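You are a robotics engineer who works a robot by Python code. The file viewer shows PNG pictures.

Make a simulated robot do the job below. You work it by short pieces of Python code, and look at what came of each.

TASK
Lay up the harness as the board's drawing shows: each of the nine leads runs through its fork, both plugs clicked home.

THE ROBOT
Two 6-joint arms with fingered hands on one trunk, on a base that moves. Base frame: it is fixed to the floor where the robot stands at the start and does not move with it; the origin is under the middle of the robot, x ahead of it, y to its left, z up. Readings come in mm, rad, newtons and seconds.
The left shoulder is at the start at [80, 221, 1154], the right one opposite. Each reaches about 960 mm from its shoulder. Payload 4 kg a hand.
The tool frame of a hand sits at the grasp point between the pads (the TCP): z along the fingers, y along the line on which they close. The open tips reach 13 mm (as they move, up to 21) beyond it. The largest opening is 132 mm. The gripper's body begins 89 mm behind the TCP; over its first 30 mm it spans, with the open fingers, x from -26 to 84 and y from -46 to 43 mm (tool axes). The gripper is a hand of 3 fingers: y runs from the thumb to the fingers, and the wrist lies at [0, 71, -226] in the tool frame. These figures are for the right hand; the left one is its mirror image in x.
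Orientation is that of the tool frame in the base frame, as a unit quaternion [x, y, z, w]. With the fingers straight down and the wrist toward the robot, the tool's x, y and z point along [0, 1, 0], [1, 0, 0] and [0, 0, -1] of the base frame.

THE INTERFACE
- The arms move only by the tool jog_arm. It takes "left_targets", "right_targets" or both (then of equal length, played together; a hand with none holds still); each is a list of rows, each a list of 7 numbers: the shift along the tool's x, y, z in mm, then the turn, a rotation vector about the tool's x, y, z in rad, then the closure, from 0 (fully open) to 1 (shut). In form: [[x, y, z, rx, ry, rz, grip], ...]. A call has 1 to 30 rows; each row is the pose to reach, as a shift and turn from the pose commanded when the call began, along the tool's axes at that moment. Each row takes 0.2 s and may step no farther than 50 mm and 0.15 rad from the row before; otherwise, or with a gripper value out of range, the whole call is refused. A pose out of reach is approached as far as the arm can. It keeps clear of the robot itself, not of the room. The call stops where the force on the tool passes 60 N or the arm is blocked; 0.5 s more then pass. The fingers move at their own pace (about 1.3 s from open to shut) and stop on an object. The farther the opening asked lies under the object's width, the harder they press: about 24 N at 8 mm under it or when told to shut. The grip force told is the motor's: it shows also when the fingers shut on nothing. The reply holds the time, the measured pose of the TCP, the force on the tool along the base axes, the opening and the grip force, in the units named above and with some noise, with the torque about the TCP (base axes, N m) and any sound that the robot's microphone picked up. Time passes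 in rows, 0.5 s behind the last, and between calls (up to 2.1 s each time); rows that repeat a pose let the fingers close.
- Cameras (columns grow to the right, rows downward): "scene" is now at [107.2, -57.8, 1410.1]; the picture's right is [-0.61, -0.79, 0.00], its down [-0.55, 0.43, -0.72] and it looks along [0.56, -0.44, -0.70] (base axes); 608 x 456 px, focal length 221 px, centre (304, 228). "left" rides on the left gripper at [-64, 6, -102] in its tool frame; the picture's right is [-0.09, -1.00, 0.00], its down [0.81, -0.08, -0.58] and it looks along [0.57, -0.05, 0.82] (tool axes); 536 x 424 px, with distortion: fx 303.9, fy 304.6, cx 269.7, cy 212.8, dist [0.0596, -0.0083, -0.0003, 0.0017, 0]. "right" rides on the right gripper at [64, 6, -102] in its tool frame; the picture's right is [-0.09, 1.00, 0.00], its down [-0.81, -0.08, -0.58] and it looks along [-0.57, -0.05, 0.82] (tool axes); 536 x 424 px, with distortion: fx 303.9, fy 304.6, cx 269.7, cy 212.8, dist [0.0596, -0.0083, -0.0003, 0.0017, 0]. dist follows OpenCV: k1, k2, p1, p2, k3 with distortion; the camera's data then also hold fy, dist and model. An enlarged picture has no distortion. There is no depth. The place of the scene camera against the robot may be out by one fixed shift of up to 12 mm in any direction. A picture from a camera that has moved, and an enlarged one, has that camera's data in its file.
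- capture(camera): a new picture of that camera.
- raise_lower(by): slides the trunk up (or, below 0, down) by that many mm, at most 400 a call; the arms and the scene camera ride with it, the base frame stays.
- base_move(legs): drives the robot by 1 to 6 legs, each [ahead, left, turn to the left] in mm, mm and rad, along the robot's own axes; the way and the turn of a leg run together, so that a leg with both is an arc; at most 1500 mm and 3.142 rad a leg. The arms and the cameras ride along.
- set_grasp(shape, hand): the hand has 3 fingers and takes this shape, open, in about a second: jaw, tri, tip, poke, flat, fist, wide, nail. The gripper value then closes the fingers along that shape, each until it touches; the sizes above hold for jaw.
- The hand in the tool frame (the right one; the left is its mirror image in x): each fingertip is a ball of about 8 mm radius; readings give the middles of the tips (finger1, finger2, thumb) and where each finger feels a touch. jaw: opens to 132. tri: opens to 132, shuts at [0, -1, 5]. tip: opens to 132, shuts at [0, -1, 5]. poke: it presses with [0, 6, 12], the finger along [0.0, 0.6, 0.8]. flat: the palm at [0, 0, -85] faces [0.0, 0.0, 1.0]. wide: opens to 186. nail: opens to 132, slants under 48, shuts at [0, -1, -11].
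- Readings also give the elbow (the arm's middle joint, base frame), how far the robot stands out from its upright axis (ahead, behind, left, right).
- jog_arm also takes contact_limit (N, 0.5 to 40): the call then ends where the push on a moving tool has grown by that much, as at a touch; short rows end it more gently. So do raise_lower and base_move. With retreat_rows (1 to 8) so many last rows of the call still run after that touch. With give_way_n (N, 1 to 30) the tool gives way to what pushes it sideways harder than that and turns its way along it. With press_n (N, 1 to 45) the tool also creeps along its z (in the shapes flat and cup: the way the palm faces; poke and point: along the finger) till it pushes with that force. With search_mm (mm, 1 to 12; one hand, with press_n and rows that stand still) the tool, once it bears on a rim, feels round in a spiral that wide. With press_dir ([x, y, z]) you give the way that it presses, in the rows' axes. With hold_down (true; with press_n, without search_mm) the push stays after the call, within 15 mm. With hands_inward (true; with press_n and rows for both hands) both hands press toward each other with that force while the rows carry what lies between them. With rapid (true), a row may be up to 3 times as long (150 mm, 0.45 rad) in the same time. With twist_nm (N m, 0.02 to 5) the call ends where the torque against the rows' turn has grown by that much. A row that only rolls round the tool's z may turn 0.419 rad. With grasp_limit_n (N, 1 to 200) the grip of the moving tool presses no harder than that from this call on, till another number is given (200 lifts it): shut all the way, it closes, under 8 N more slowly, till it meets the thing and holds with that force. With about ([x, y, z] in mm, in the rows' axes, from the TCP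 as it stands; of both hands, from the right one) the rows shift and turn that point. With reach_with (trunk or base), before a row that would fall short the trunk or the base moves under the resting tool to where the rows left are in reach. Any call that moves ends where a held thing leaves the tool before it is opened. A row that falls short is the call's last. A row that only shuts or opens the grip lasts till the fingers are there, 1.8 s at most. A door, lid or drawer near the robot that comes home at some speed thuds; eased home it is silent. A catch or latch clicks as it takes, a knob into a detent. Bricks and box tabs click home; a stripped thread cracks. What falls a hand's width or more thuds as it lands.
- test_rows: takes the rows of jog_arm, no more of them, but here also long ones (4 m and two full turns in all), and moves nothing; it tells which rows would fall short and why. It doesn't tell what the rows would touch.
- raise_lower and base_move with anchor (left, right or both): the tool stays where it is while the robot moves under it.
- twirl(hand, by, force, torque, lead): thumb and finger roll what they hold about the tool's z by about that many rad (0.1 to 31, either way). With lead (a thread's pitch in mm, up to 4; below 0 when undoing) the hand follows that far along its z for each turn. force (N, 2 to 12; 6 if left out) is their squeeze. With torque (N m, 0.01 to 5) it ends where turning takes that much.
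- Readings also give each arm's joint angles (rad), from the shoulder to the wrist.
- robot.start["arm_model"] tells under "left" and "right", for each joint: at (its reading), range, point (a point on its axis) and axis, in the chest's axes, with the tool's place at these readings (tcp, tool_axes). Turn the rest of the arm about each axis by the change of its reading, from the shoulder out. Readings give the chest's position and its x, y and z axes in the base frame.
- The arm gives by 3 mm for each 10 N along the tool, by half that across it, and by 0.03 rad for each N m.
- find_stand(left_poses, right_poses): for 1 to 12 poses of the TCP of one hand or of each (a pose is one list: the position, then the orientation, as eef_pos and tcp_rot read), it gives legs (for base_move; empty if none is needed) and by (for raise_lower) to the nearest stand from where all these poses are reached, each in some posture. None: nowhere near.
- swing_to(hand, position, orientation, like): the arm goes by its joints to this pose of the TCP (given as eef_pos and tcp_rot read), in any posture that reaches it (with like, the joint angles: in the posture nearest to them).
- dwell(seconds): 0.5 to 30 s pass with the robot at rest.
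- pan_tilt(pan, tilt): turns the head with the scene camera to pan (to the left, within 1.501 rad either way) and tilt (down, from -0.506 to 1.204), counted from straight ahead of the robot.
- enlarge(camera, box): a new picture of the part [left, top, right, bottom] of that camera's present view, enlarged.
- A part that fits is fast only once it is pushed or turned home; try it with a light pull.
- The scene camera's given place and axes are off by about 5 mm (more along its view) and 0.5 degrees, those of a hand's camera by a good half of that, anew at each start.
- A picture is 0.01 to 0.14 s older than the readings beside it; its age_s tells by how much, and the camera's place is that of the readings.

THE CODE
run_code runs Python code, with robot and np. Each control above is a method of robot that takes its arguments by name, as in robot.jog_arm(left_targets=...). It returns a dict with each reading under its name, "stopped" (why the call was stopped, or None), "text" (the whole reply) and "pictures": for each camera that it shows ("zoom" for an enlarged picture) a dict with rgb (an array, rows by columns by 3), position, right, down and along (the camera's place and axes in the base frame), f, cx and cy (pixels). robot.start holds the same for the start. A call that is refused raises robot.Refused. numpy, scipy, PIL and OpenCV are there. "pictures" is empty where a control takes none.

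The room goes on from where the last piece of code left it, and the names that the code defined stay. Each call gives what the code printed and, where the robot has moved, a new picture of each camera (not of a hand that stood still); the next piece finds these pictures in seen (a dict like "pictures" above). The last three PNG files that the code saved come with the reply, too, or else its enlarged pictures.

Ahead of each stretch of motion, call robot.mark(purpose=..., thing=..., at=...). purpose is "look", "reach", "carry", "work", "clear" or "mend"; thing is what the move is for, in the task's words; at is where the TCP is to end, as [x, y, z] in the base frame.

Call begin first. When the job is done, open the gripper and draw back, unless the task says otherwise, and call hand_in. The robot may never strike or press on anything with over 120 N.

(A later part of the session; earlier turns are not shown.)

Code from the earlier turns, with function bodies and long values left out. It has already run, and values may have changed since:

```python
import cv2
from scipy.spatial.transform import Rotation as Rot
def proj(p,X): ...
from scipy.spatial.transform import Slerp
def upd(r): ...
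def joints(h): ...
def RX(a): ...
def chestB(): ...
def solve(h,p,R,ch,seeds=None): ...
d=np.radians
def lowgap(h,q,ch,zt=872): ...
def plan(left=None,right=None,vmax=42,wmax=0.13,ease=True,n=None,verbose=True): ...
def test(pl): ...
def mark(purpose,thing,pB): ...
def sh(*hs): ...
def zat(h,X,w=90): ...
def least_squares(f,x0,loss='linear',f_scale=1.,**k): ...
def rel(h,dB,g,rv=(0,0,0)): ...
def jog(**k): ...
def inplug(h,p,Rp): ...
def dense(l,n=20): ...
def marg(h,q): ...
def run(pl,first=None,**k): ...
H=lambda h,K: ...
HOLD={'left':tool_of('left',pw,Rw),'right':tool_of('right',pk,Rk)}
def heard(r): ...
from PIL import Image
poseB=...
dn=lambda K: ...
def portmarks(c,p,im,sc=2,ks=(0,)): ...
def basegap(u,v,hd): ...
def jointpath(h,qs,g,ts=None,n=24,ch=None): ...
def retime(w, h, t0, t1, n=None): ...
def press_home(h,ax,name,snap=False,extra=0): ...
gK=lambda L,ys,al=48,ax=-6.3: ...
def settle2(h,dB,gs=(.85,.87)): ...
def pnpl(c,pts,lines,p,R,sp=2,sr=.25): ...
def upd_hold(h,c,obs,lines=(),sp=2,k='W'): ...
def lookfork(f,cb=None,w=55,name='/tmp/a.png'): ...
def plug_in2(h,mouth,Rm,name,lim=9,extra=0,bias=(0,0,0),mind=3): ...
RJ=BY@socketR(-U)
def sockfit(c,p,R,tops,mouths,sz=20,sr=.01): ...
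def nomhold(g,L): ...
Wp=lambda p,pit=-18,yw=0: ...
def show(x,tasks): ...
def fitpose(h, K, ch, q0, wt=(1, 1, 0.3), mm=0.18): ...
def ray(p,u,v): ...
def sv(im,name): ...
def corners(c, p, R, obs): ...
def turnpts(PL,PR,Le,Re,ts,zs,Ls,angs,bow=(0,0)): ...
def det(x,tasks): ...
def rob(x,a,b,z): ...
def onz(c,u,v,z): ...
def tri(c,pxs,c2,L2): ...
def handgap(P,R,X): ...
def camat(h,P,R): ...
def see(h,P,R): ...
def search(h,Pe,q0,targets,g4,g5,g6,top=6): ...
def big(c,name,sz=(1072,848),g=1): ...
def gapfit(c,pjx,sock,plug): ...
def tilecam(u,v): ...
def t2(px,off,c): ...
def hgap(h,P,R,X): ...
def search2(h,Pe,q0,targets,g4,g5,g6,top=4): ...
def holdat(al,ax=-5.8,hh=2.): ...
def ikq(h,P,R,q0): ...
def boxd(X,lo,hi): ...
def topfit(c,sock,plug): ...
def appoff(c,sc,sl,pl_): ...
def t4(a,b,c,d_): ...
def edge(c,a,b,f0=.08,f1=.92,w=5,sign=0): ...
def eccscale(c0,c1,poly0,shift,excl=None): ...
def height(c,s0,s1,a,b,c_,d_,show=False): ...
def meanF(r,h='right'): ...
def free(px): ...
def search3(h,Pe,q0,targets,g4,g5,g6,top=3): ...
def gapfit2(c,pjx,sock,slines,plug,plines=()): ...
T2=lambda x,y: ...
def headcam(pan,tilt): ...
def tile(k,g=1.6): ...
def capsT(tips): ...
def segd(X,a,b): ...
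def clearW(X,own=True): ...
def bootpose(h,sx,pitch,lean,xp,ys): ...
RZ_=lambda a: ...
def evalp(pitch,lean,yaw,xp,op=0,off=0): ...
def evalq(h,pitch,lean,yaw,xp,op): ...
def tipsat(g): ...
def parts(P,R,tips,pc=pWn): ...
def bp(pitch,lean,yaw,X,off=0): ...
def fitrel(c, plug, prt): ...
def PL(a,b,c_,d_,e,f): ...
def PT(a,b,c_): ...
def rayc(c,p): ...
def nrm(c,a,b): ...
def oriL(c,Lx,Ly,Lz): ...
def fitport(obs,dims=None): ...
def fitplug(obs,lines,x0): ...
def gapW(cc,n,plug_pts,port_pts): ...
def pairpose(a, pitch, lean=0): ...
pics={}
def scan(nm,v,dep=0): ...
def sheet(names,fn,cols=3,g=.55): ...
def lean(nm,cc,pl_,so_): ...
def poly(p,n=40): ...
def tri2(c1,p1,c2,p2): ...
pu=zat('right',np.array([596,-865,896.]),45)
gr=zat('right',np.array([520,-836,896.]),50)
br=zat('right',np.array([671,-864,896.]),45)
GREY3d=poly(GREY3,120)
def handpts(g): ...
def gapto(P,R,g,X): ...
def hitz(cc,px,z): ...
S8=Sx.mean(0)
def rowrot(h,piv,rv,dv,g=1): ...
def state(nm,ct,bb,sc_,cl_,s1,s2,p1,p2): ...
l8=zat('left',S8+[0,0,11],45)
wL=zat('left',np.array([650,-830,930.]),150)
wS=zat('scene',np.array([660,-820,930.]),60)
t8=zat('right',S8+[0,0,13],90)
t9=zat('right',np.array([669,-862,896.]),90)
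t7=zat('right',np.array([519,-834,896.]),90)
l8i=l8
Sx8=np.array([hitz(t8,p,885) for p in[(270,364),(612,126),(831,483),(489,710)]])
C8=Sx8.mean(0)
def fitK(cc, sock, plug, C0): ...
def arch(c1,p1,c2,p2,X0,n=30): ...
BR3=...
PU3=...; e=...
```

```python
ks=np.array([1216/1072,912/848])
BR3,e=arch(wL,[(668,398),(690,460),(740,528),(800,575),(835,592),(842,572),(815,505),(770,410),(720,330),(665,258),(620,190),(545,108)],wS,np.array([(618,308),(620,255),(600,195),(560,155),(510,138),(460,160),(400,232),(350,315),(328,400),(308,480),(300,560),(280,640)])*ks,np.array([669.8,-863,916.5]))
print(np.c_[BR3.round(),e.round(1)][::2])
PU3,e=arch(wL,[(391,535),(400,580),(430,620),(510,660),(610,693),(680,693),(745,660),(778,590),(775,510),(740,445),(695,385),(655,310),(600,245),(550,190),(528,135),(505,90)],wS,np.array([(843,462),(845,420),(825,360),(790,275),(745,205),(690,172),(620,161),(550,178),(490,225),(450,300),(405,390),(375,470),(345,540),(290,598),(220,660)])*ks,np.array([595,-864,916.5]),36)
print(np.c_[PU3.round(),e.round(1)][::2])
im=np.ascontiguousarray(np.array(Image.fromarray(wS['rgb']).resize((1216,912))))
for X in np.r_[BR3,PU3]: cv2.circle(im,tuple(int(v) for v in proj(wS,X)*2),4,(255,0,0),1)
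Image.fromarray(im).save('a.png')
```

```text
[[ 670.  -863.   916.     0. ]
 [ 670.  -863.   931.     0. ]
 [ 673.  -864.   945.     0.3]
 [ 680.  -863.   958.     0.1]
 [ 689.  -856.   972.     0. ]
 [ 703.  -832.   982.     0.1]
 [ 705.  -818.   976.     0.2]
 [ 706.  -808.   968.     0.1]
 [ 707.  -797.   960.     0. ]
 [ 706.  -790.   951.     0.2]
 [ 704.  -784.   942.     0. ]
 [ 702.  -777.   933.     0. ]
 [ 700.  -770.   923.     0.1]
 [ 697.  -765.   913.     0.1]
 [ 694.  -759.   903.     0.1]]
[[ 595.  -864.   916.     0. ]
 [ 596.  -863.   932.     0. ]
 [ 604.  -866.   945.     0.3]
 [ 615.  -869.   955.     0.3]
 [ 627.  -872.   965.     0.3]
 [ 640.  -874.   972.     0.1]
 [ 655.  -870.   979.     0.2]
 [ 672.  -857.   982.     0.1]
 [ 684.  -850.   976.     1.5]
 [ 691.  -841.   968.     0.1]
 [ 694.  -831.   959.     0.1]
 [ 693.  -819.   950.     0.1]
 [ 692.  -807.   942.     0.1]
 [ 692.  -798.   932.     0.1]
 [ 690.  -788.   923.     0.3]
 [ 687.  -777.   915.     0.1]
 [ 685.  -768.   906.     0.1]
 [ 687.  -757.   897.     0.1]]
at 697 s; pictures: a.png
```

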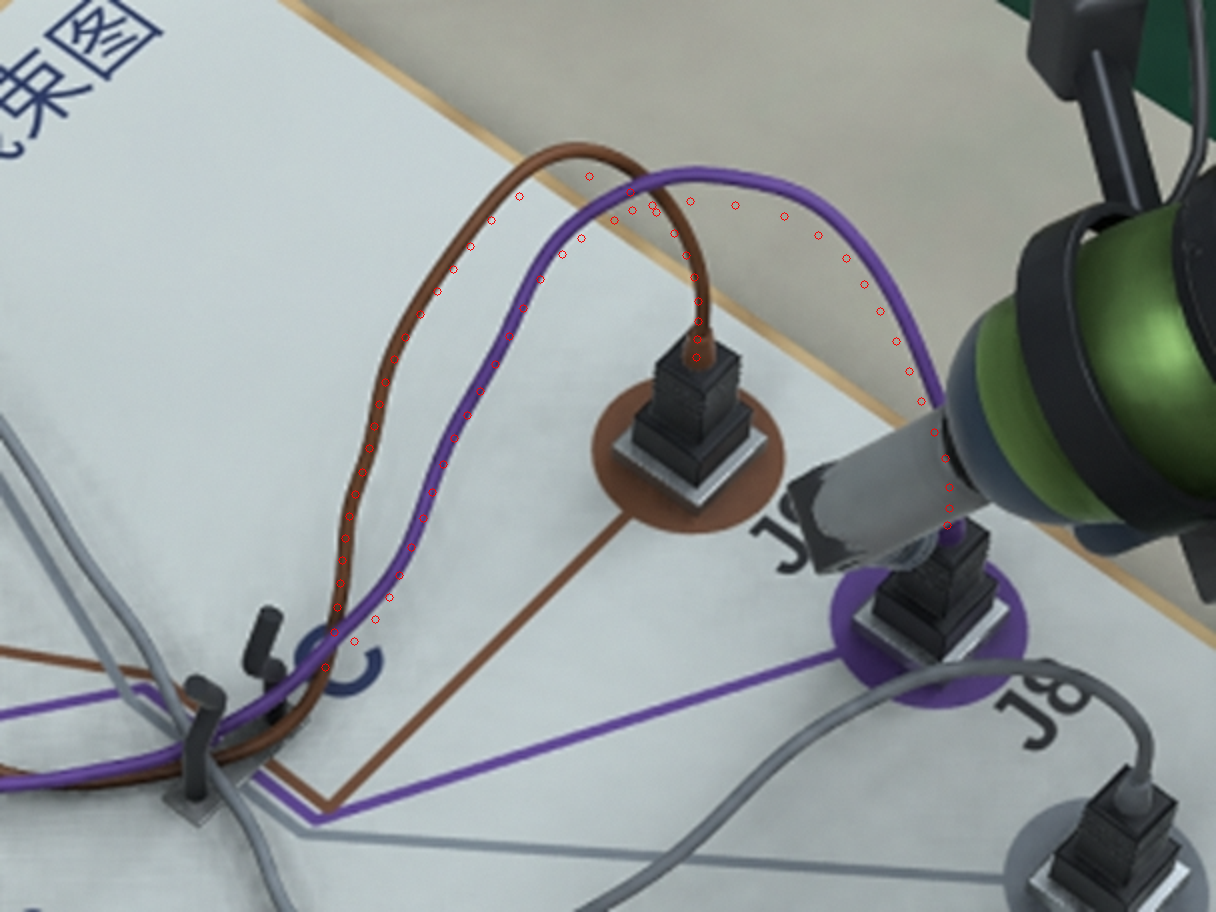

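```python
S9=np.array([668.8,-863.2,885.])
BR3d=poly(np.r_[BR3,[[697,-724,880]]],130);PU3d=poly(np.r_[PU3,[[697,-724,886]]],160)
def plugpts(S): return np.array([S+[a,b,z] for a in(-7.5,0,7.5) for b in(-7.5,0,7.5) for z in(0,8,15,22)]+[S+[0,0,31]]+[S+[a,b,0] for a in(-10,10) for b in(-10,10)])
forkC=np.array([[697,-724+s_*w_,z] for s_ in(-1,1) for z,w_ in((875,10),(890,10),(904,4),(920,12))])
OBS={'purple':PU3d,'brown':BR3d,'grey':GREY3d,'plugs':np.r_[plugpts(S8),plugpts(np.array([519,-834,885.])),plugpts(np.array([520,-698,885.])),forkC]}
def bodypts(h='right'):
    sx=1 if h=='right' else -1
    return [(dense([np.array([0,0,-110.]),np.array([0,10,-150.]),np.array([0,71,-226.])],8),42),(np.array([[0,y,-95.] for y in(-22,0,22)]),26),(np.array([[64.*sx,6,-102]]),22),(dense([np.array([30.*sx,6,-150.]),np.array([64.*sx,6,-110.])],8),10)]
def tipsj(g,close=False):
    if close: return [(12,18.4,4),(-12,-1,2.4),(0,-5,2)]
    y=16.2+(.88-g)*68.;return [(11.8,y,5),(-11.8,y,5),(0,-y-.5,3.8)]
from scipy.spatial import cKDTree
TR={k:cKDTree(v) for k,v in OBS.items()}
def gaps(P,R,tips,S=S9,h='right'):
    cs=capsT(tips);al_=cs+bodypts(h);o={k:min(t.query(P+Y@R.T)[0].min()-r_-2 for Y,r_ in al_) for k,t in TR.items()}
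    o['board']=min((P+Y@R.T)[:,2].min()-r_-868 for Y,r_ in al_)
    o['sock']=min(boxd(P+Y@R.T-S,np.array([-10.3,-10.3,-17]),np.array([10.3,10.3,0])).min()-r_ for Y,r_ in cs)
    return o
ch=chestB();out=[]
for kq in range(4):
    RK=RZ_(kq*np.pi/2)@RJ
    for al in range(-60,61,10):
        HOLD['right']=holdat(al,-4.8,2.6);P,R=H('right',(S9+[0,0,13.3],RK))
        a=gaps(P,R,tipsj(.78));b=gaps(P,R,tipsj(1,True));mn={k:round(min(a[k],b[k])) for k in a}
        q,e=solve('right',P,R,ch)
        if min(mn.values())>-8: print(kq,al,'z',R[:,2].round(2),mn,'ik %.3f'%e,q.round(2))
HOLD['right']=holdat(22,-4.8,2.6)
```

```text
0 0 z [ 0.64 -0.22 -0.73] {'purple': -7, 'brown': 8, 'grey': 3, 'plugs': 6, 'board': 11, 'sock': 0} ik 0.000 [ 0.19  0.57  0.44  1.24 -1.15  0.29]
0 10 z [ 0.5  -0.22 -0.83] {'purple': -5, 'brown': 8, 'grey': 20, 'plugs': 13, 'board': 15, 'sock': 1} ik 0.000 [ 0.15  0.56  0.56  1.03 -1.15  0.56]
0 20 z [ 0.35 -0.22 -0.91] {'purple': -6, 'brown': 8, 'grey': 37, 'plugs': 19, 'board': 18, 'sock': 3} ik 0.000 [ 0.1   0.63  0.52  0.86 -1.16  0.75]
1 -20 z [ 0.22  0.85 -0.47] {'purple': 6, 'brown': 8, 'grey': 75, 'plugs': 12, 'board': 6, 'sock': -4} ik 0.713 [ 0.23  0.76  0.43  0.46 -2.01 -0.51]
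1 -10 z [ 0.22  0.76 -0.61] {'purple': 3, 'brown': 8, 'grey': 71, 'plugs': 12, 'board': 9, 'sock': -1} ik 0.611 [ 0.18  0.7   0.6   0.34 -2.01 -0.53]
1 0 z [ 0.22  0.64 -0.73] {'purple': -1, 'brown': 7, 'grey': 68, 'plugs': 12, 'board': 11, 'sock': 0} ik 0.519 [ 0.15  0.71  0.59  0.26 -2.01 -0.52]
1 10 z [ 0.22  0.5  -0.83] {'purple': -6, 'brown': 7, 'grey': 65, 'plugs': 12, 'board': 15, 'sock': 1} ik 0.446 [ 0.12  0.73  0.57  0.19 -2.01 -0.49]
1 30 z [ 0.22  0.19 -0.96] {'purple': -5, 'brown': 7, 'grey': 58, 'plugs': 10, 'board': 21, 'sock': 6} ik 0.300 [ 0.05  0.74  0.55  0.06 -1.89 -0.36]
1 40 z [ 0.22  0.02 -0.98] {'purple': -6, 'brown': 6, 'grey': 54, 'plugs': 9, 'board': 19, 'sock': 7} ik 0.207 [ 0.01  0.71  0.58 -0.03 -1.77 -0.28]
1 50 z [ 0.21 -0.15 -0.97] {'purple': -6, 'brown': -4, 'grey': 50, 'plugs': 8, 'board': 18, 'sock': 7} ik 0.147 [-0.04  0.73  0.52 -0.12 -1.66 -0.18]
2 -20 z [-0.85  0.22 -0.47] {'purple': 34, 'brown': 8, 'grey': 121, 'plugs': 53, 'board': 6, 'sock': -4} ik 0.862 [-0.21  0.96  0.03 -0.78 -1.87 -1.59]
2 -10 z [-0.76  0.22 -0.61] {'purple': 28, 'brown': 8, 'grey': 120, 'plugs': 52, 'board': 9, 'sock': -1} ik 0.792 [-0.21  0.92  0.14 -0.76 -1.82 -1.67]
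2 0 z [-0.64  0.22 -0.73] {'purple': 21, 'brown': 8, 'grey': 120, 'plugs': 52, 'board': 11, 'sock': 0} ik 0.688 [-0.19  0.94  0.12 -0.71 -1.7  -1.63]
2 10 z [-0.5   0.22 -0.83] {'purple': 11, 'brown': 8, 'grey': 120, 'plugs': 52, 'board': 15, 'sock': 1} ik 0.574 [-0.17  0.79  0.46 -0.65 -1.74 -1.69]
2 20 z [-0.35  0.22 -0.91] {'purple': 2, 'brown': 3, 'grey': 108, 'plugs': 52, 'board': 18, 'sock': 3} ik 0.430 [-0.14  0.91  0.19 -0.66 -1.4  -1.56]
2 40 z [-0.02  0.22 -0.98] {'purple': -7, 'brown': 1, 'grey': 75, 'plugs': 53, 'board': 19, 'sock': 7} ik 0.228 [-0.08  0.74  0.54 -0.49 -1.3  -1.64]
3 50 z [-0.21  0.15 -0.97] {'purple': -6, 'brown': -3, 'grey': 82, 'plugs': 34, 'board': 18, 'sock': 7} ik 0.122 [-0.03  0.69  0.58  0.15 -0.83  2.86]
at 697 s; pictures: none, as the robot has not moved
```

```python
def holdm(al,mir):
    t,Rt=holdat(al,-4.8,2.6)
    if mir: M=np.diag([-1.,1,1]);return M@t,M@Rt@np.diag([1.,1,-1])
    return t,Rt
def graspK(S,kq,al,mir,yaw=0):
    t,Rt=holdm(al,mir);R=RZ_(kq*np.pi/2+d(yaw))@RJ@Rt.T;return S+[0,0,13.3]-R@t,R
for mir in(0,1):
  for kq in range(4):
    for al in range(-20,71,10):
      for yaw in(-12,0,12):
        P,R=graspK(S9,kq,al,mir,yaw)
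        if R[0,2]<-.35 or R[1,2]>.35: continue
        tc=[(12,18.4,4),(-12,-1,2.4),(0,-5,2)] if not mir else [(12,-1,2.4),(-12,18.4,4),(0,-5,2)]
        a=gaps(P,R,tipsj(.78));b=gaps(P,R,tc);mn={k:round(min(a[k],b[k])) for k in a}
        if min(mn.values())>-3:
            q,e=solve('right',P,R,ch);print(mir,kq,al,yaw,'z',R[:,2].round(2),'y',R[:,1].round(2),mn,'ik %.3f'%e,q.round(2))
```

```text
0 0 0 12 z [ 0.67 -0.08 -0.73] y [-0.27 -0.95 -0.14] {'purple': -1, 'brown': 8, 'grey': 9, 'plugs': 12, 'board': 11, 'sock': 0} ik 0.059 [ 0.23  0.55  0.55  1.1  -1.36  0.29]
0 2 20 -12 z [-0.3   0.29 -0.91] y [0.66 0.75 0.02] {'purple': 9, 'brown': 7, 'grey': 108, 'plugs': 46, 'board': 18, 'sock': 3} ik 0.482 [-0.11  0.93  0.17 -0.56 -1.54 -1.43]
1 1 -10 12 z [ 0.36 -0.7  -0.61] y [ 0.77  0.59 -0.22] {'purple': -2, 'brown': 8, 'grey': -2, 'plugs': 12, 'board': 9, 'sock': 0} ik 0.048 [-0.32  0.48  0.55 -1.34 -1.26 -0.16]
1 3 20 12 z [-0.28  0.3  -0.91] y [-0.76 -0.64  0.02] {'purple': 17, 'brown': 8, 'grey': 112, 'plugs': 38, 'board': 18, 'sock': 3} ik 0.418 [ 0.07  0.91  0.2   0.69 -1.37  1.59]
1 3 30 -12 z [-0.17  0.23 -0.96] y [-0.96 -0.27  0.1 ] {'purple': 1, 'brown': 8, 'grey': 94, 'plugs': 31, 'board': 21, 'sock': 7} ik 0.257 [ 0.07  0.88  0.2   0.72 -1.01  1.84]
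1 3 30 0 z [-0.21  0.19 -0.96] y [-0.88 -0.46  0.1 ] {'purple': 6, 'brown': 6, 'grey': 101, 'plugs': 33, 'board': 21, 'sock': 6} ik 0.310 [ 0.06  0.79  0.43  0.59 -1.28  1.84]
1 3 30 12 z [-0.25  0.14 -0.96] y [-0.77 -0.63  0.1 ] {'purple': 6, 'brown': 2, 'grey': 108, 'plugs': 37, 'board': 21, 'sock': 5} ik 0.284 [ 0.04  0.71  0.6   0.61 -1.37  1.67]
at 697 s; pictures: none, as the robot has not moved
```

```python
best=[]
for al in(0,5,10,15,22):
  for yaw in(0,8,14,20):
    P,R=graspK(S9,0,al,0,yaw);P=P+[1.5,0,0]
    a=gaps(P,R,tipsj(.78));b=gaps(P,R,tipsj(1,True));mn={k:round(min(a[k],b[k])) for k in a}
    q,e=ikq('right',P,R,joints('right'));print(al,yaw,mn,'ik %.3f'%e,'marg %.2f'%marg('right',q),q.round(2))
```

```text
0 0 {'purple': -7, 'brown': 8, 'grey': 4, 'plugs': 6, 'board': 11, 'sock': 0} ik 0.000 marg -0.02 [ 0.19  0.58  0.43  1.24 -1.15  0.28]
0 8 {'purple': -4, 'brown': 8, 'grey': 8, 'plugs': 12, 'board': 11, 'sock': 0} ik 0.042 marg -0.03 [ 0.22  0.6   0.42  1.16 -1.27  0.25]
0 14 {'purple': -2, 'brown': 8, 'grey': 12, 'plugs': 14, 'board': 11, 'sock': -1} ik 0.082 marg -0.00 [ 0.23  0.61  0.45  1.09 -1.38  0.24]
0 20 {'purple': -3, 'brown': 8, 'grey': 17, 'plugs': 16, 'board': 11, 'sock': -1} ik 0.125 marg 0.00 [ 0.24  0.62  0.45  1.03 -1.47  0.21]
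5 0 {'purple': -6, 'brown': 8, 'grey': 13, 'plugs': 10, 'board': 13, 'sock': 1} ik 0.000 marg 0.06 [ 0.17  0.56  0.51  1.13 -1.14  0.43]
5 8 {'purple': -5, 'brown': 8, 'grey': 15, 'plugs': 16, 'board': 13, 'sock': 1} ik 0.026 marg -0.31 [ 0.19  0.76  0.14  1.13 -1.19  0.2 ]
5 14 {'purple': -2, 'brown': 8, 'grey': 18, 'plugs': 18, 'board': 13, 'sock': 1} ik 0.065 marg -0.02 [ 0.21  0.63  0.43  1.02 -1.35  0.31]
5 20 {'purple': -2, 'brown': 8, 'grey': 22, 'plugs': 20, 'board': 13, 'sock': 0} ik 0.106 marg -0.02 [ 0.22  0.65  0.43  0.96 -1.44  0.27]
10 0 {'purple': -5, 'brown': 8, 'grey': 21, 'plugs': 14, 'board': 15, 'sock': 1} ik 0.000 marg 0.10 [ 0.15  0.57  0.55  1.03 -1.15  0.55]
10 8 {'purple': -6, 'brown': 8, 'grey': 23, 'plugs': 20, 'board': 15, 'sock': 1} ik 0.009 marg -0.29 [ 0.17  0.77  0.16  1.05 -1.17  0.3 ]
10 14 {'purple': -2, 'brown': 8, 'grey': 25, 'plugs': 22, 'board': 15, 'sock': 1} ik 0.053 marg -0.02 [ 0.18  0.65  0.43  0.95 -1.33  0.39]
10 20 {'purple': -2, 'brown': 8, 'grey': 28, 'plugs': 23, 'board': 15, 'sock': 1} ik 0.090 marg -0.02 [ 0.19  0.67  0.43  0.9  -1.42  0.34]
15 0 {'purple': -5, 'brown': 8, 'grey': 30, 'plugs': 17, 'board': 16, 'sock': 2} ik 0.000 marg 0.10 [ 0.12  0.59  0.55  0.94 -1.15  0.66]
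15 8 {'purple': -7, 'brown': 8, 'grey': 31, 'plugs': 23, 'board': 16, 'sock': 2} ik 0.005 marg -0.24 [ 0.14  0.77  0.21  0.96 -1.17  0.43]
15 14 {'purple': -3, 'brown': 8, 'grey': 32, 'plugs': 26, 'board': 16, 'sock': 2} ik 0.158 marg -0.07 [ 0.16  0.7   0.38  0.87 -1.3   0.45]
15 20 {'purple': -3, 'brown': 8, 'grey': 34, 'plugs': 26, 'board': 16, 'sock': 2} ik 0.079 marg -0.02 [ 0.16  0.68  0.43  0.83 -1.41  0.42]
22 0 {'purple': -7, 'brown': 8, 'grey': 42, 'plugs': 21, 'board': 19, 'sock': 3} ik 0.000 marg 0.03 [ 0.09  0.66  0.48  0.83 -1.15  0.77]
22 8 {'purple': -7, 'brown': 8, 'grey': 41, 'plugs': 26, 'board': 19, 'sock': 3} ik 0.011 marg -0.30 [ 0.11  0.83  0.15  0.85 -1.14  0.54]
22 14 {'purple': -6, 'brown': 8, 'grey': 42, 'plugs': 30, 'board': 19, 'sock': 4} ik 0.045 marg -0.03 [ 0.12  0.71  0.42  0.76 -1.31  0.59]
22 20 {'purple': -3, 'brown': 8, 'grey': 43, 'plugs': 30, 'board': 19, 'sock': 4} ik 0.074 marg -0.02 [ 0.13  0.71  0.43  0.72 -1.4   0.53]
at 697 s; pictures: none, as the robot has not moved
```

```python
ch0=chestB();chL=(ch0[0]-[0,0,90],ch0[1])
P9,R9=graspK(S9,0,10,0,16);P9=P9+[1.5,0,0]
ch=chL;q9,e=ikq('right',P9,R9,joints('right'));print(q9.round(2),e,marg('right',q9),lowgap('right',q9,chL),P9.round(1),R9.round(2))
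def cl(P,g):
    cs=capsT(tipsj(g))+bodypts();a=min(min(TR[k].query(P+Y@R9.T)[0].min()-r_-2 for k in('purple','brown','grey')) for Y,r_ in cs)
    b=min(min(TR['plugs'].query(P+Y@R9.T)[0].min()-r_,boxd(P+Y@R9.T-S9,np.array([-7.75,-7.25,0]),np.array([7.75,7.25,23])).min()-r_) for Y,r_ in cs[:6])
    return a,b
hs=[0,8,16,26,38,50,62,74,86,100];grid=[(du,dv) for du in range(-48,13,4) for dv in range(-32,17,4)]
for g in(.76,.6):
    C=np.array([[min(min(cl(P9+[du,dv,h_],g)),10) for du,dv in grid] for h_ in hs]);Gd=np.array(grid,float)
    cost=np.maximum(10-C,0)**2;D=np.full(len(grid),1e9);i0=grid.index((0,0));D[i0]=0;Bk=[]
    for k_ in range(1,len(hs)):
        T_=D[None]+.6*((Gd[:,None]-Gd[None])**2).sum(2)/(hs[k_]-hs[k_-1])*4;Bk.append(T_.argmin(1));D=T_.min(1)+cost[k_]
    j=int(D.argmin());js=[j]
    for b_ in Bk[::-1]: j=b_[j];js.append(j)
    js=js[::-1];print('g',g,[(hs[k_],grid[j],round(C[k_,j],1)) for k_,j in enumerate(js)])
```

```text
[ 0.19  0.56  0.86  0.92 -1.57  0.63] 5.644041584005646e-05 0.41055084116917545 81.21495179137492 [ 662.3 -856.8  903.2] [[ 0.81 -0.22  0.55]
 [-0.22 -0.97 -0.07]
 [ 0.55 -0.06 -0.83]]
g 0.76 [(0, (0, 0), np.float64(-2.1)), (8, (-4, -4), np.float64(6.8)), (16, (-4, -4), np.float64(10.0)), (26, (-4, -4), np.float64(10.0)), (38, (-8, -8), np.float64(10.0)), (50, (-12, -8), np.float64(10.0)), (62, (-16, -12), np.float64(10.0)), (74, (-20, -16), np.float64(10.0)), (86, (-20, -16), np.float64(10.0)), (100, (-20, -16), np.float64(10.0))]
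g 0.6 [(0, (0, 0), np.float64(-2.1)), (8, (-4, -4), np.float64(6.8)), (16, (-4, -4), np.float64(10.0)), (26, (-4, -4), np.float64(10.0)), (38, (-4, -4), np.float64(10.0)), (50, (-4, -4), np.float64(10.0)), (62, (-4, -4), np.float64(10.0)), (74, (-4, -4), np.float64(10.0)), (86, (-4, -4), np.float64(8.9)), (100, (-4, -4), np.float64(10.0))]
at 697 s; pictures: none, as the robot has not moved
```

```python
mark('reach','brown lead, black plug in J9',P9)
r=upd(robot.raise_lower(by=-90,anchor='both'));print(r['stopped']);sh()
ch=chestB();print(ch[0])
P0,R0=poseB('right');sl=Slerp([0,1],Rot.from_matrix([R0,R9]))
W=[(P0+[6,-3,30],sl(.25).as_matrix(),.72),(np.array([615,-864,1008.]),sl(.75).as_matrix(),.68),(P9+[-17,-12,92],R9,.68),(P9+[-12,-9,62],R9,.68),(P9+[-6,-5.5,36],R9,.72)]
pl=plan(right=W,vmax=26);test(pl)
for p,R,g in zip(*pl['right']): print(p.round(),{k:round(v) for k,v in gaps(p,R,tipsj(g)).items()})
```

```text
None
t 699.2 left [ 795.8 -460.7 1066.4] F [ 0.1 -0.3  0. ] w 17.9 gf 0.1 tips [[-11.5, 17.0, 4.9], [11.8, 16.2, 5.4], [0.4, -19.1, 3.5]] []
t 699.2 right [ 576.  -849.9  959.5] F [ 0.4 -0.2 -0.2] w 31.9 gf 0.0 tips [[11.6, 23.8, 5.3], [-11.8, 23.3, 5.4], [0.6, -23.6, 3.9]] []
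[ 252.841 -254.968 1474.2  ]
right rows 8 ikerr 0.000 marg 0.18 dq 0.12 low 117 qend [ 0.2   0.53  1.02  0.92 -1.66  0.72]
armgap 326
every row is in reach
[ 577. -851.  972.] {'purple': 30, 'brown': 83, 'grey': 28, 'plugs': 48, 'board': 85, 'sock': 102}
[ 585. -854.  994.] {'purple': 40, 'brown': 84, 'grey': 45, 'plugs': 63, 'board': 106, 'sock': 115}
[ 606. -861. 1006.] {'purple': 38, 'brown': 72, 'grey': 68, 'plugs': 72, 'board': 118, 'sock': 118}
[ 629. -867. 1005.] {'purple': 26, 'brown': 51, 'grey': 84, 'plugs': 75, 'board': 116, 'sock': 109}
[ 647. -869.  990.] {'purple': 12, 'brown': 30, 'grey': 88, 'plugs': 69, 'board': 101, 'sock': 90}
[ 650. -866.  966.] {'purple': 15, 'brown': 23, 'grey': 71, 'plugs': 52, 'board': 77, 'sock': 66}
[ 654. -864.  948.] {'purple': 23, 'brown': 19, 'grey': 57, 'plugs': 41, 'board': 59, 'sock': 47}
[ 656. -862.  939.] {'purple': 23, 'brown': 18, 'grey': 50, 'plugs': 39, 'board': 50, 'sock': 38}
at 699 s; pictures: scene
```

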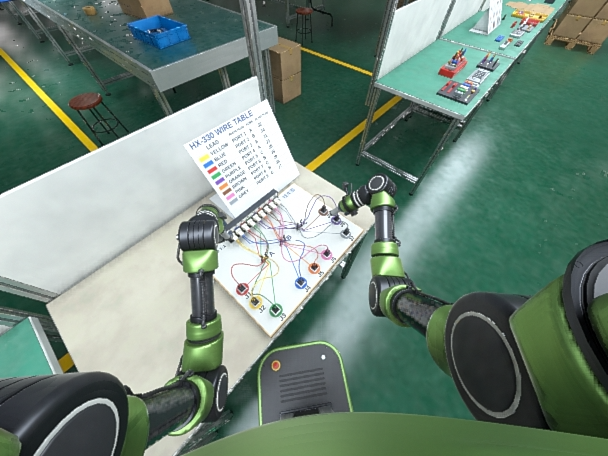

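```python
r=run(pl);sh('right')
c=zat('right',S9+[0,0,13],125); big(c,'a.png',g=.55)
wL=zat('left',np.array([650,-850,930.]),130); big(wL,'b.png',g=.8)
```

```text
['stops so far: 2']
t 702.2 right [ 656.2 -860.5  937.2] F [-0.3 -0.7  0.3] w 37.0 gf 0.0 tips [[12.5, 25.2, 5.5], [-11.8, 25.9, 6.1], [0.1, -27.6, 4.4]] []
at 702 s; pictures: scene, right, a.png, b.png
```

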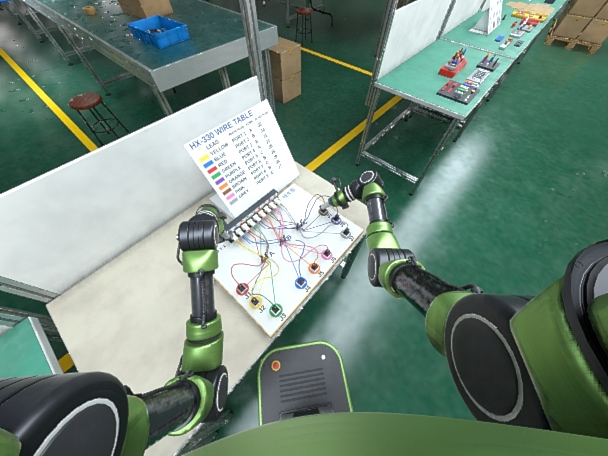

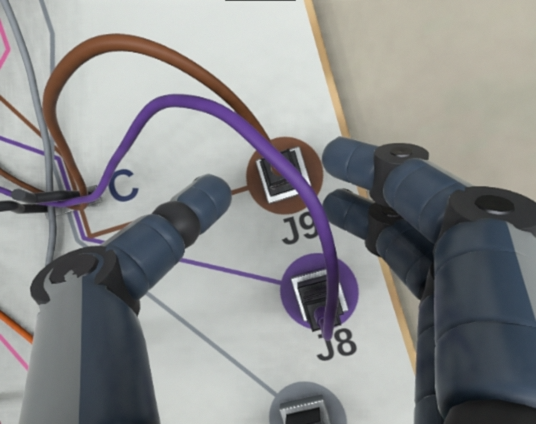

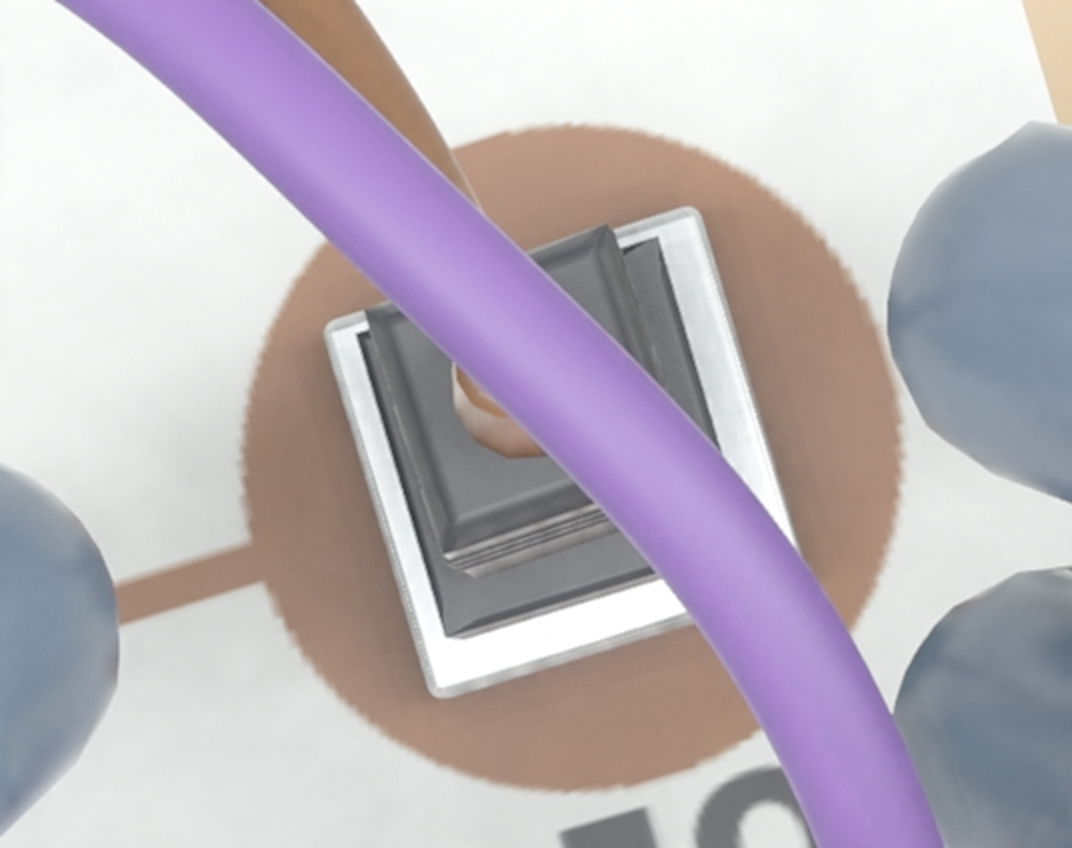

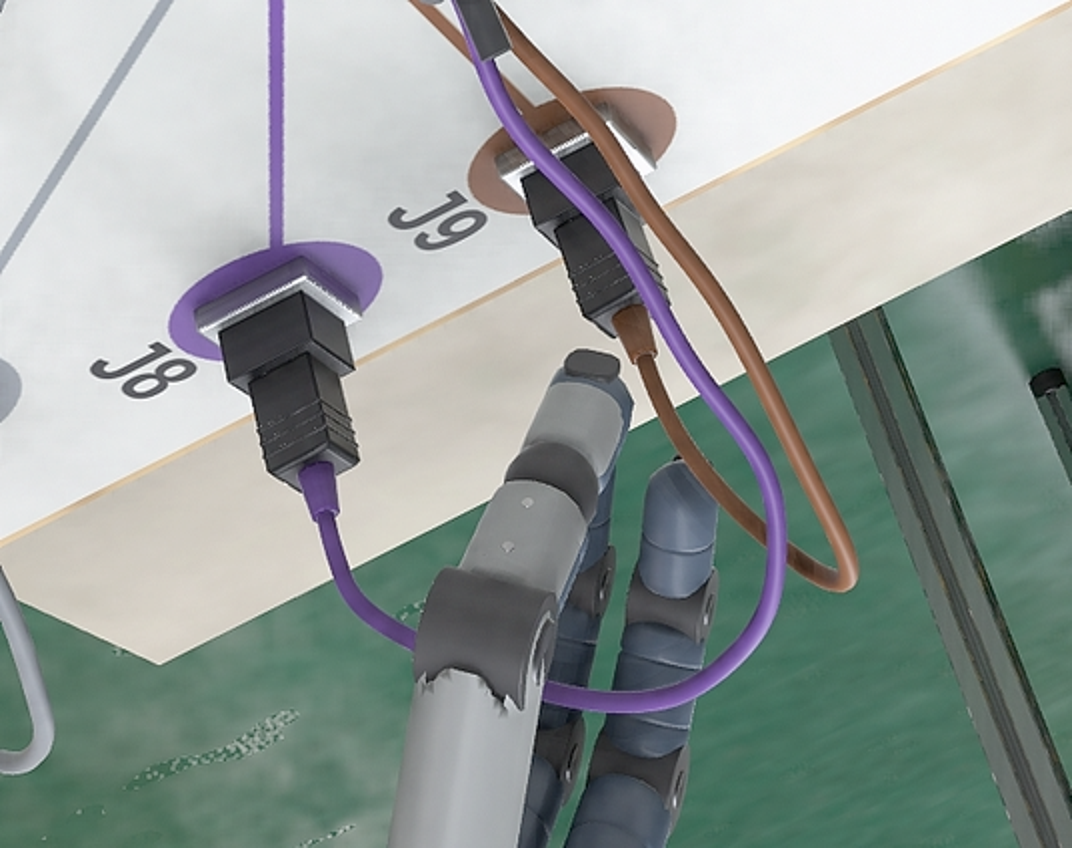

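```python
A_,B_,C_=[hitz(c,p,885) for p in[(357,333),(659,237),(446,636)]];S9=(B_+C_)/2;print(S9.round(2),np.linalg.norm(A_-B_),np.linalg.norm(A_-C_))
Pt=np.array([hitz(c,p,905.6) for p in[(365,310),(610,226),(443,556)]]);print('plug top',((Pt[1]+Pt[2])/2-S9).round(2))
c9a=c
P9,R9=graspK(S9+[.5,0,0],0,10,0,16);P9=P9+[1.8,0,-.3];piv=S9+[0,0,15];Rx=RX(d(4));P9=piv+Rx@(P9-piv);R9=Rx@R9
W=[(P9+[-3.5,-3,16],R9,.75),(P9+[-1.5,-1.5,6],R9,.77),(P9,R9,.78)]
pl=plan(right=W,vmax=7,ease=False,verbose=False)
for p,R,g in zip(*pl['right']): print(p.round(),{k:round(v) for k,v in gaps(p,R,tipsj(g),S9).items()})
r=run(pl,contact_limit=5);sh('right');inplug('right',S9+[.5,0,11.5],RJ)
c=zat('right',S9+[0,0,13],170); big(c,'a.png',g=.55)
wL=zat('left',np.array([650,-850,930.]),130); big(wL,'b.png',g=.8)
```

```text
[ 668.93 -862.85  885.  ] 20.75869139731562 20.87304682518131
plug top [ 0.88 -0.22 20.6 ]
[ 658. -860.  930.] {'purple': 20, 'brown': 16, 'grey': 45, 'plugs': 35, 'board': 41, 'sock': 28}
[ 659. -860.  924.] {'purple': 15, 'brown': 15, 'grey': 41, 'plugs': 33, 'board': 34, 'sock': 21}
[ 660. -859.  917.] {'purple': 9, 'brown': 13, 'grey': 38, 'plugs': 32, 'board': 26, 'sock': 14}
[ 662. -858.  910.] {'purple': 3, 'brown': 12, 'grey': 34, 'plugs': 29, 'board': 20, 'sock': 7}
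[ 663. -857.  903.] {'purple': -3, 'brown': 13, 'grey': 30, 'plugs': 26, 'board': 13, 'sock': 1}
['stops so far: 2']
t 704.1 right [ 663.7 -857.7  904.9] F [-0.4 -0.2 -0.3] w 28.4 gf 0.0 tips [[11.4, 21.8, 4.2], [-11.4, 23.6, 5.2], [0.7, -22.7, 3.8]] []
right tips [[-8.2, 18.9, -1.0], [5.0, 14.9, 17.3], [-8.5, -26.9, -1.8]] touch []
at 704 s; pictures: scene, right, a.png, b.png
```

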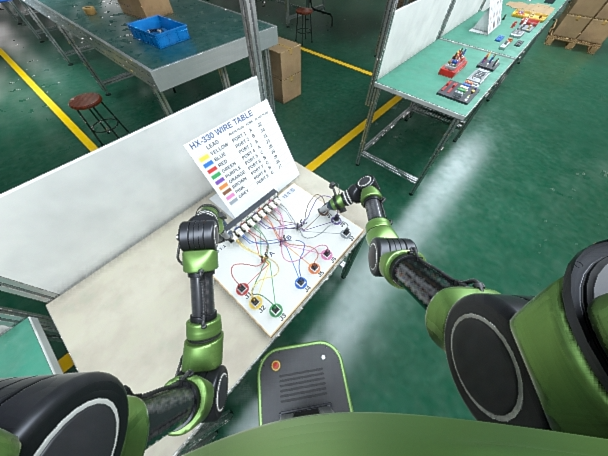

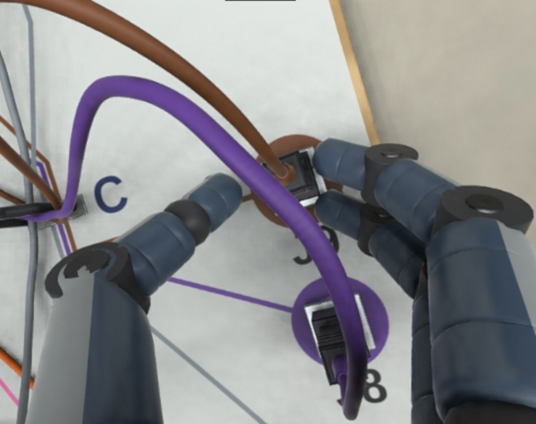

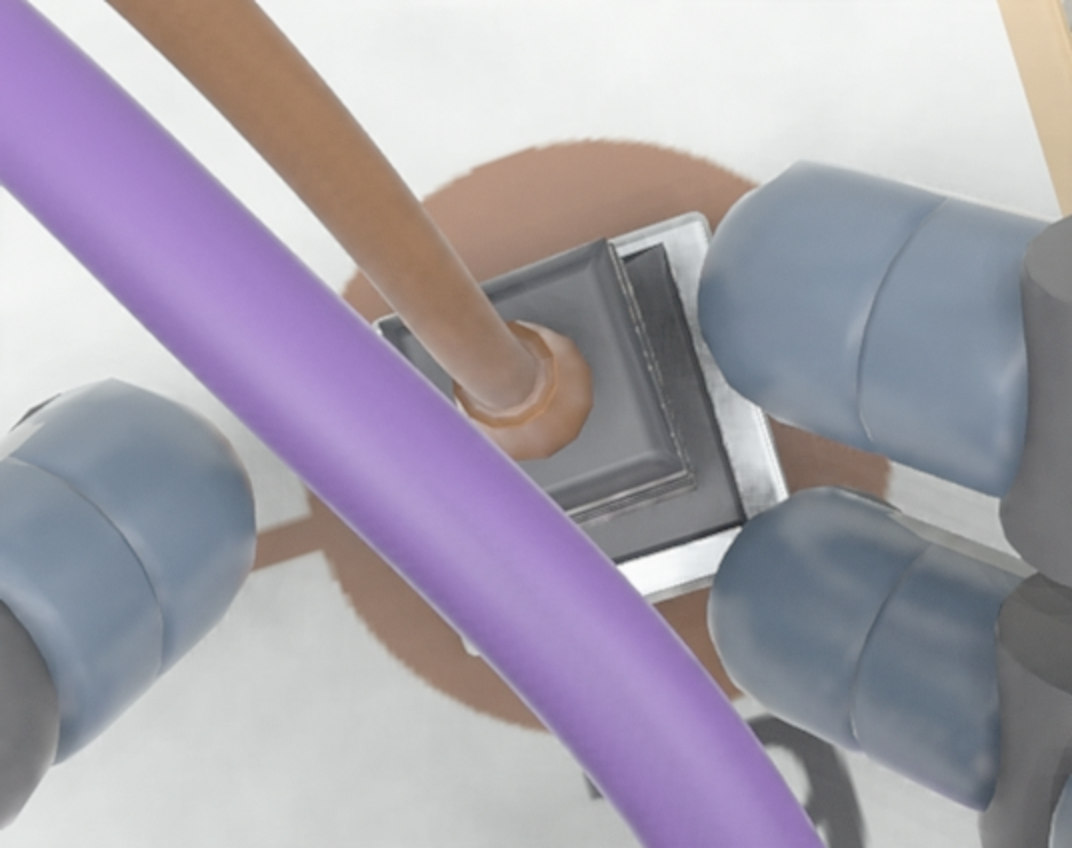

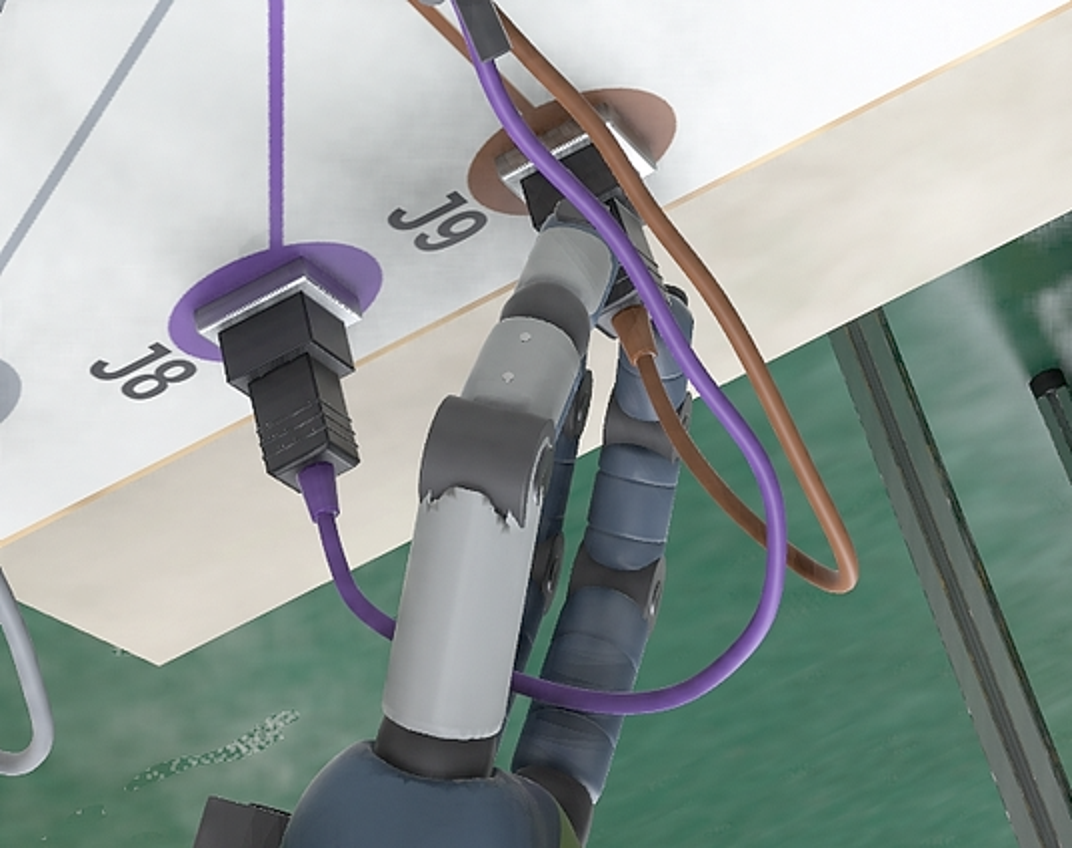

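```python
c9b=c;l9a=zat('left',S9+[0,0,11],45)
dv=[-3.2,.6,-1.0]
r=jog(right_targets=[rel('right',dv,.79),rel('right',dv,1),rel('right',dv,1),rel('right',dv,1),rel('right',dv,1)]);sh('right');print(meanF(r),heard(r))
c=zat('right',S9+[0,0,13],170); big(c,'a.png',g=.55)
inplug('right',S9+[.5,0,11.5],RJ)
l9=zat('left',S9+[0,0,11],45); big(l9,'b.png',g=.55);big(l9a,'c.png',g=.55)
```

```text
['stops so far: 2']
t 706.4 right [ 662.7 -856.3  903.7] F [ 1.1  2.3 -0.7] w 7.3 gf 24.0 tips [[12.0, 17.6, 4.1], [-12.3, 2.8, 0.3], [-0.3, -5.2, 1.2]] [('right_touch', [[10.4, 14.0, 4.8], None, [2.1, 0.3, 1.5]])]
['right_mean force: [1.62, 1.53, 0.07]'] []
right tips [[-7.9, 13.7, -1.2], [-0.0, -6.9, 17.2], [-6.7, -11.6, 5.3]] touch [[-7.0, 9.8, -1.1], None, [-7.0, -5.6, 4.4]]
at 706 s; pictures: scene, right, a.png, b.png, c.png
```

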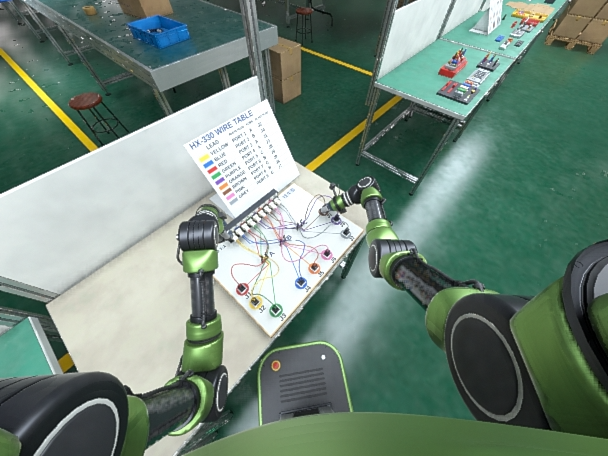

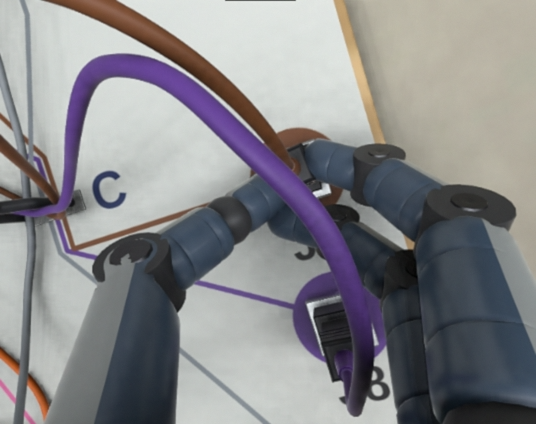

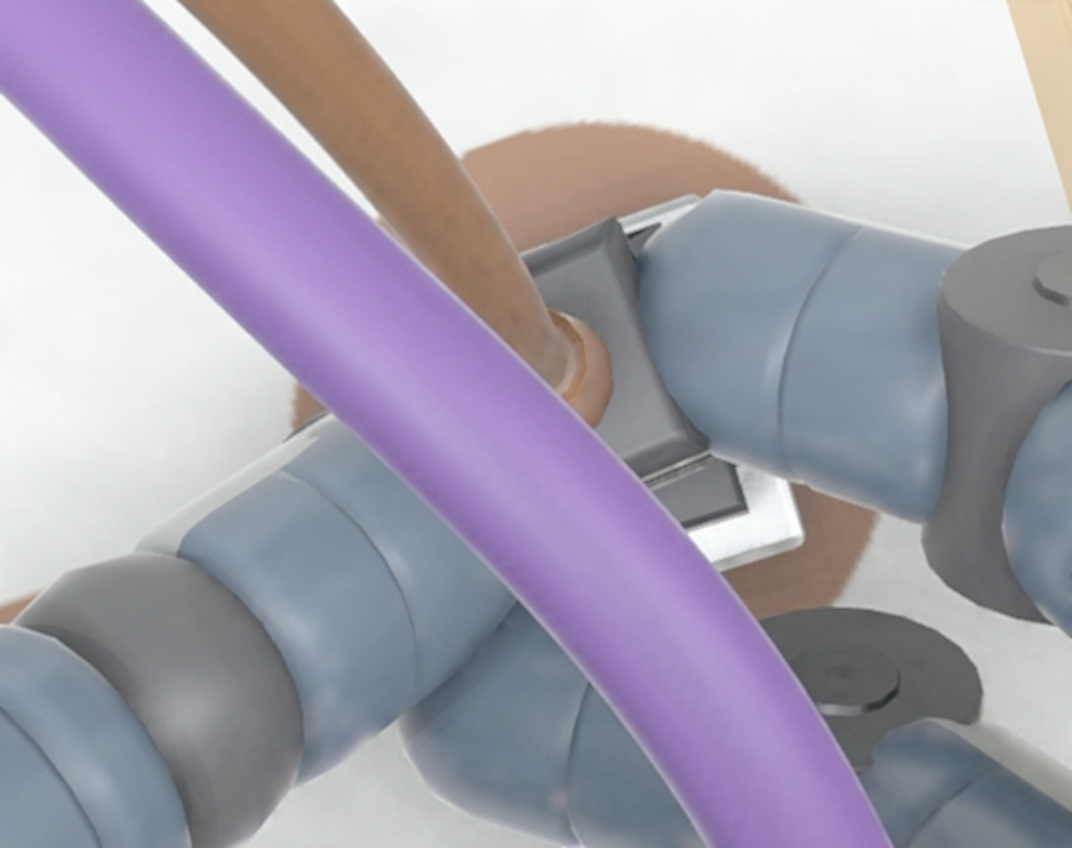

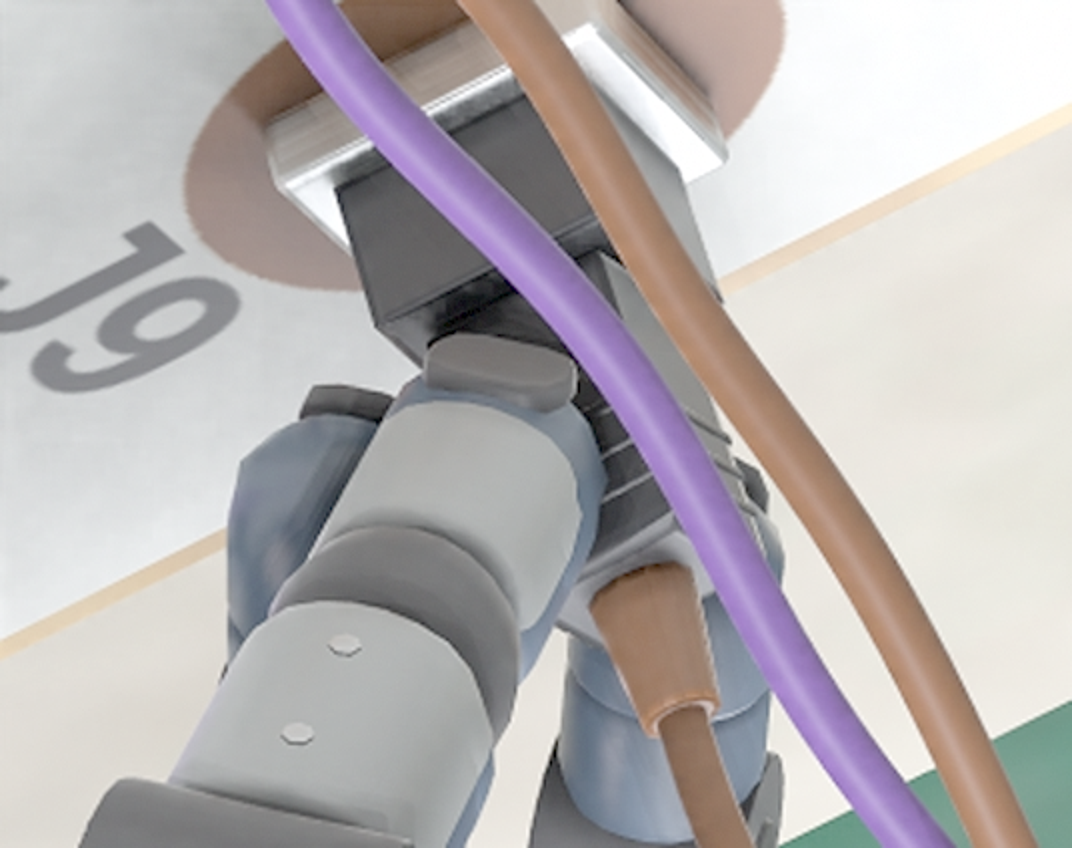

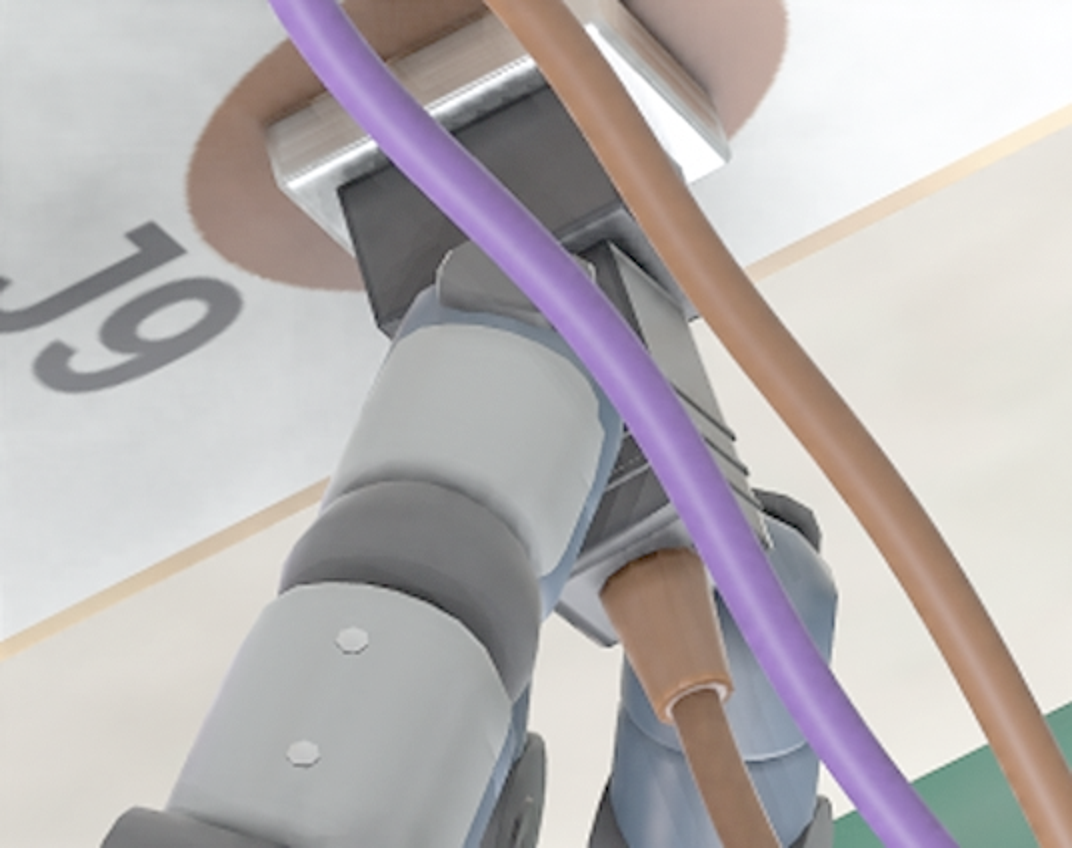

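```python
c9c=c;l9b=l9
mark('work','brown lead, black plug in J9',poseB('right')[0]+[.6,1.3,3])
rows=[rel('right',v,1) for v in([.5,1.2,.8],[.7,1.6,2],[.7,1.7,3],[.7,1.7,3],[.7,1.7,3],[.7,1.7,3])]
r=jog(right_targets=rows);sh('right');print(meanF(r),heard(r))
c=zat('right',S9+[0,0,13],170); big(c,'a.png',g=.55)
l9=zat('left',S9+[0,0,11],45); big(l9,'b.png',g=.55)
```

```text
['stops so far: 2']
t 707.7 right [ 661.8 -856.   905.4] F [ 0.8 -0.4 -6.2] w 7.4 gf 23.7 tips [[12.2, 18.9, 5.1], [-12.3, 2.8, 0.3], [-0.3, -5.2, 1.2]] [('right_touch', [[10.2, 14.4, 5.1], None, [0.3, 0.7, 2.7]])]
['right_mean force: [0.11, -0.91, -5.53]'] []
at 708 s; pictures: scene, a.png, b.png
```

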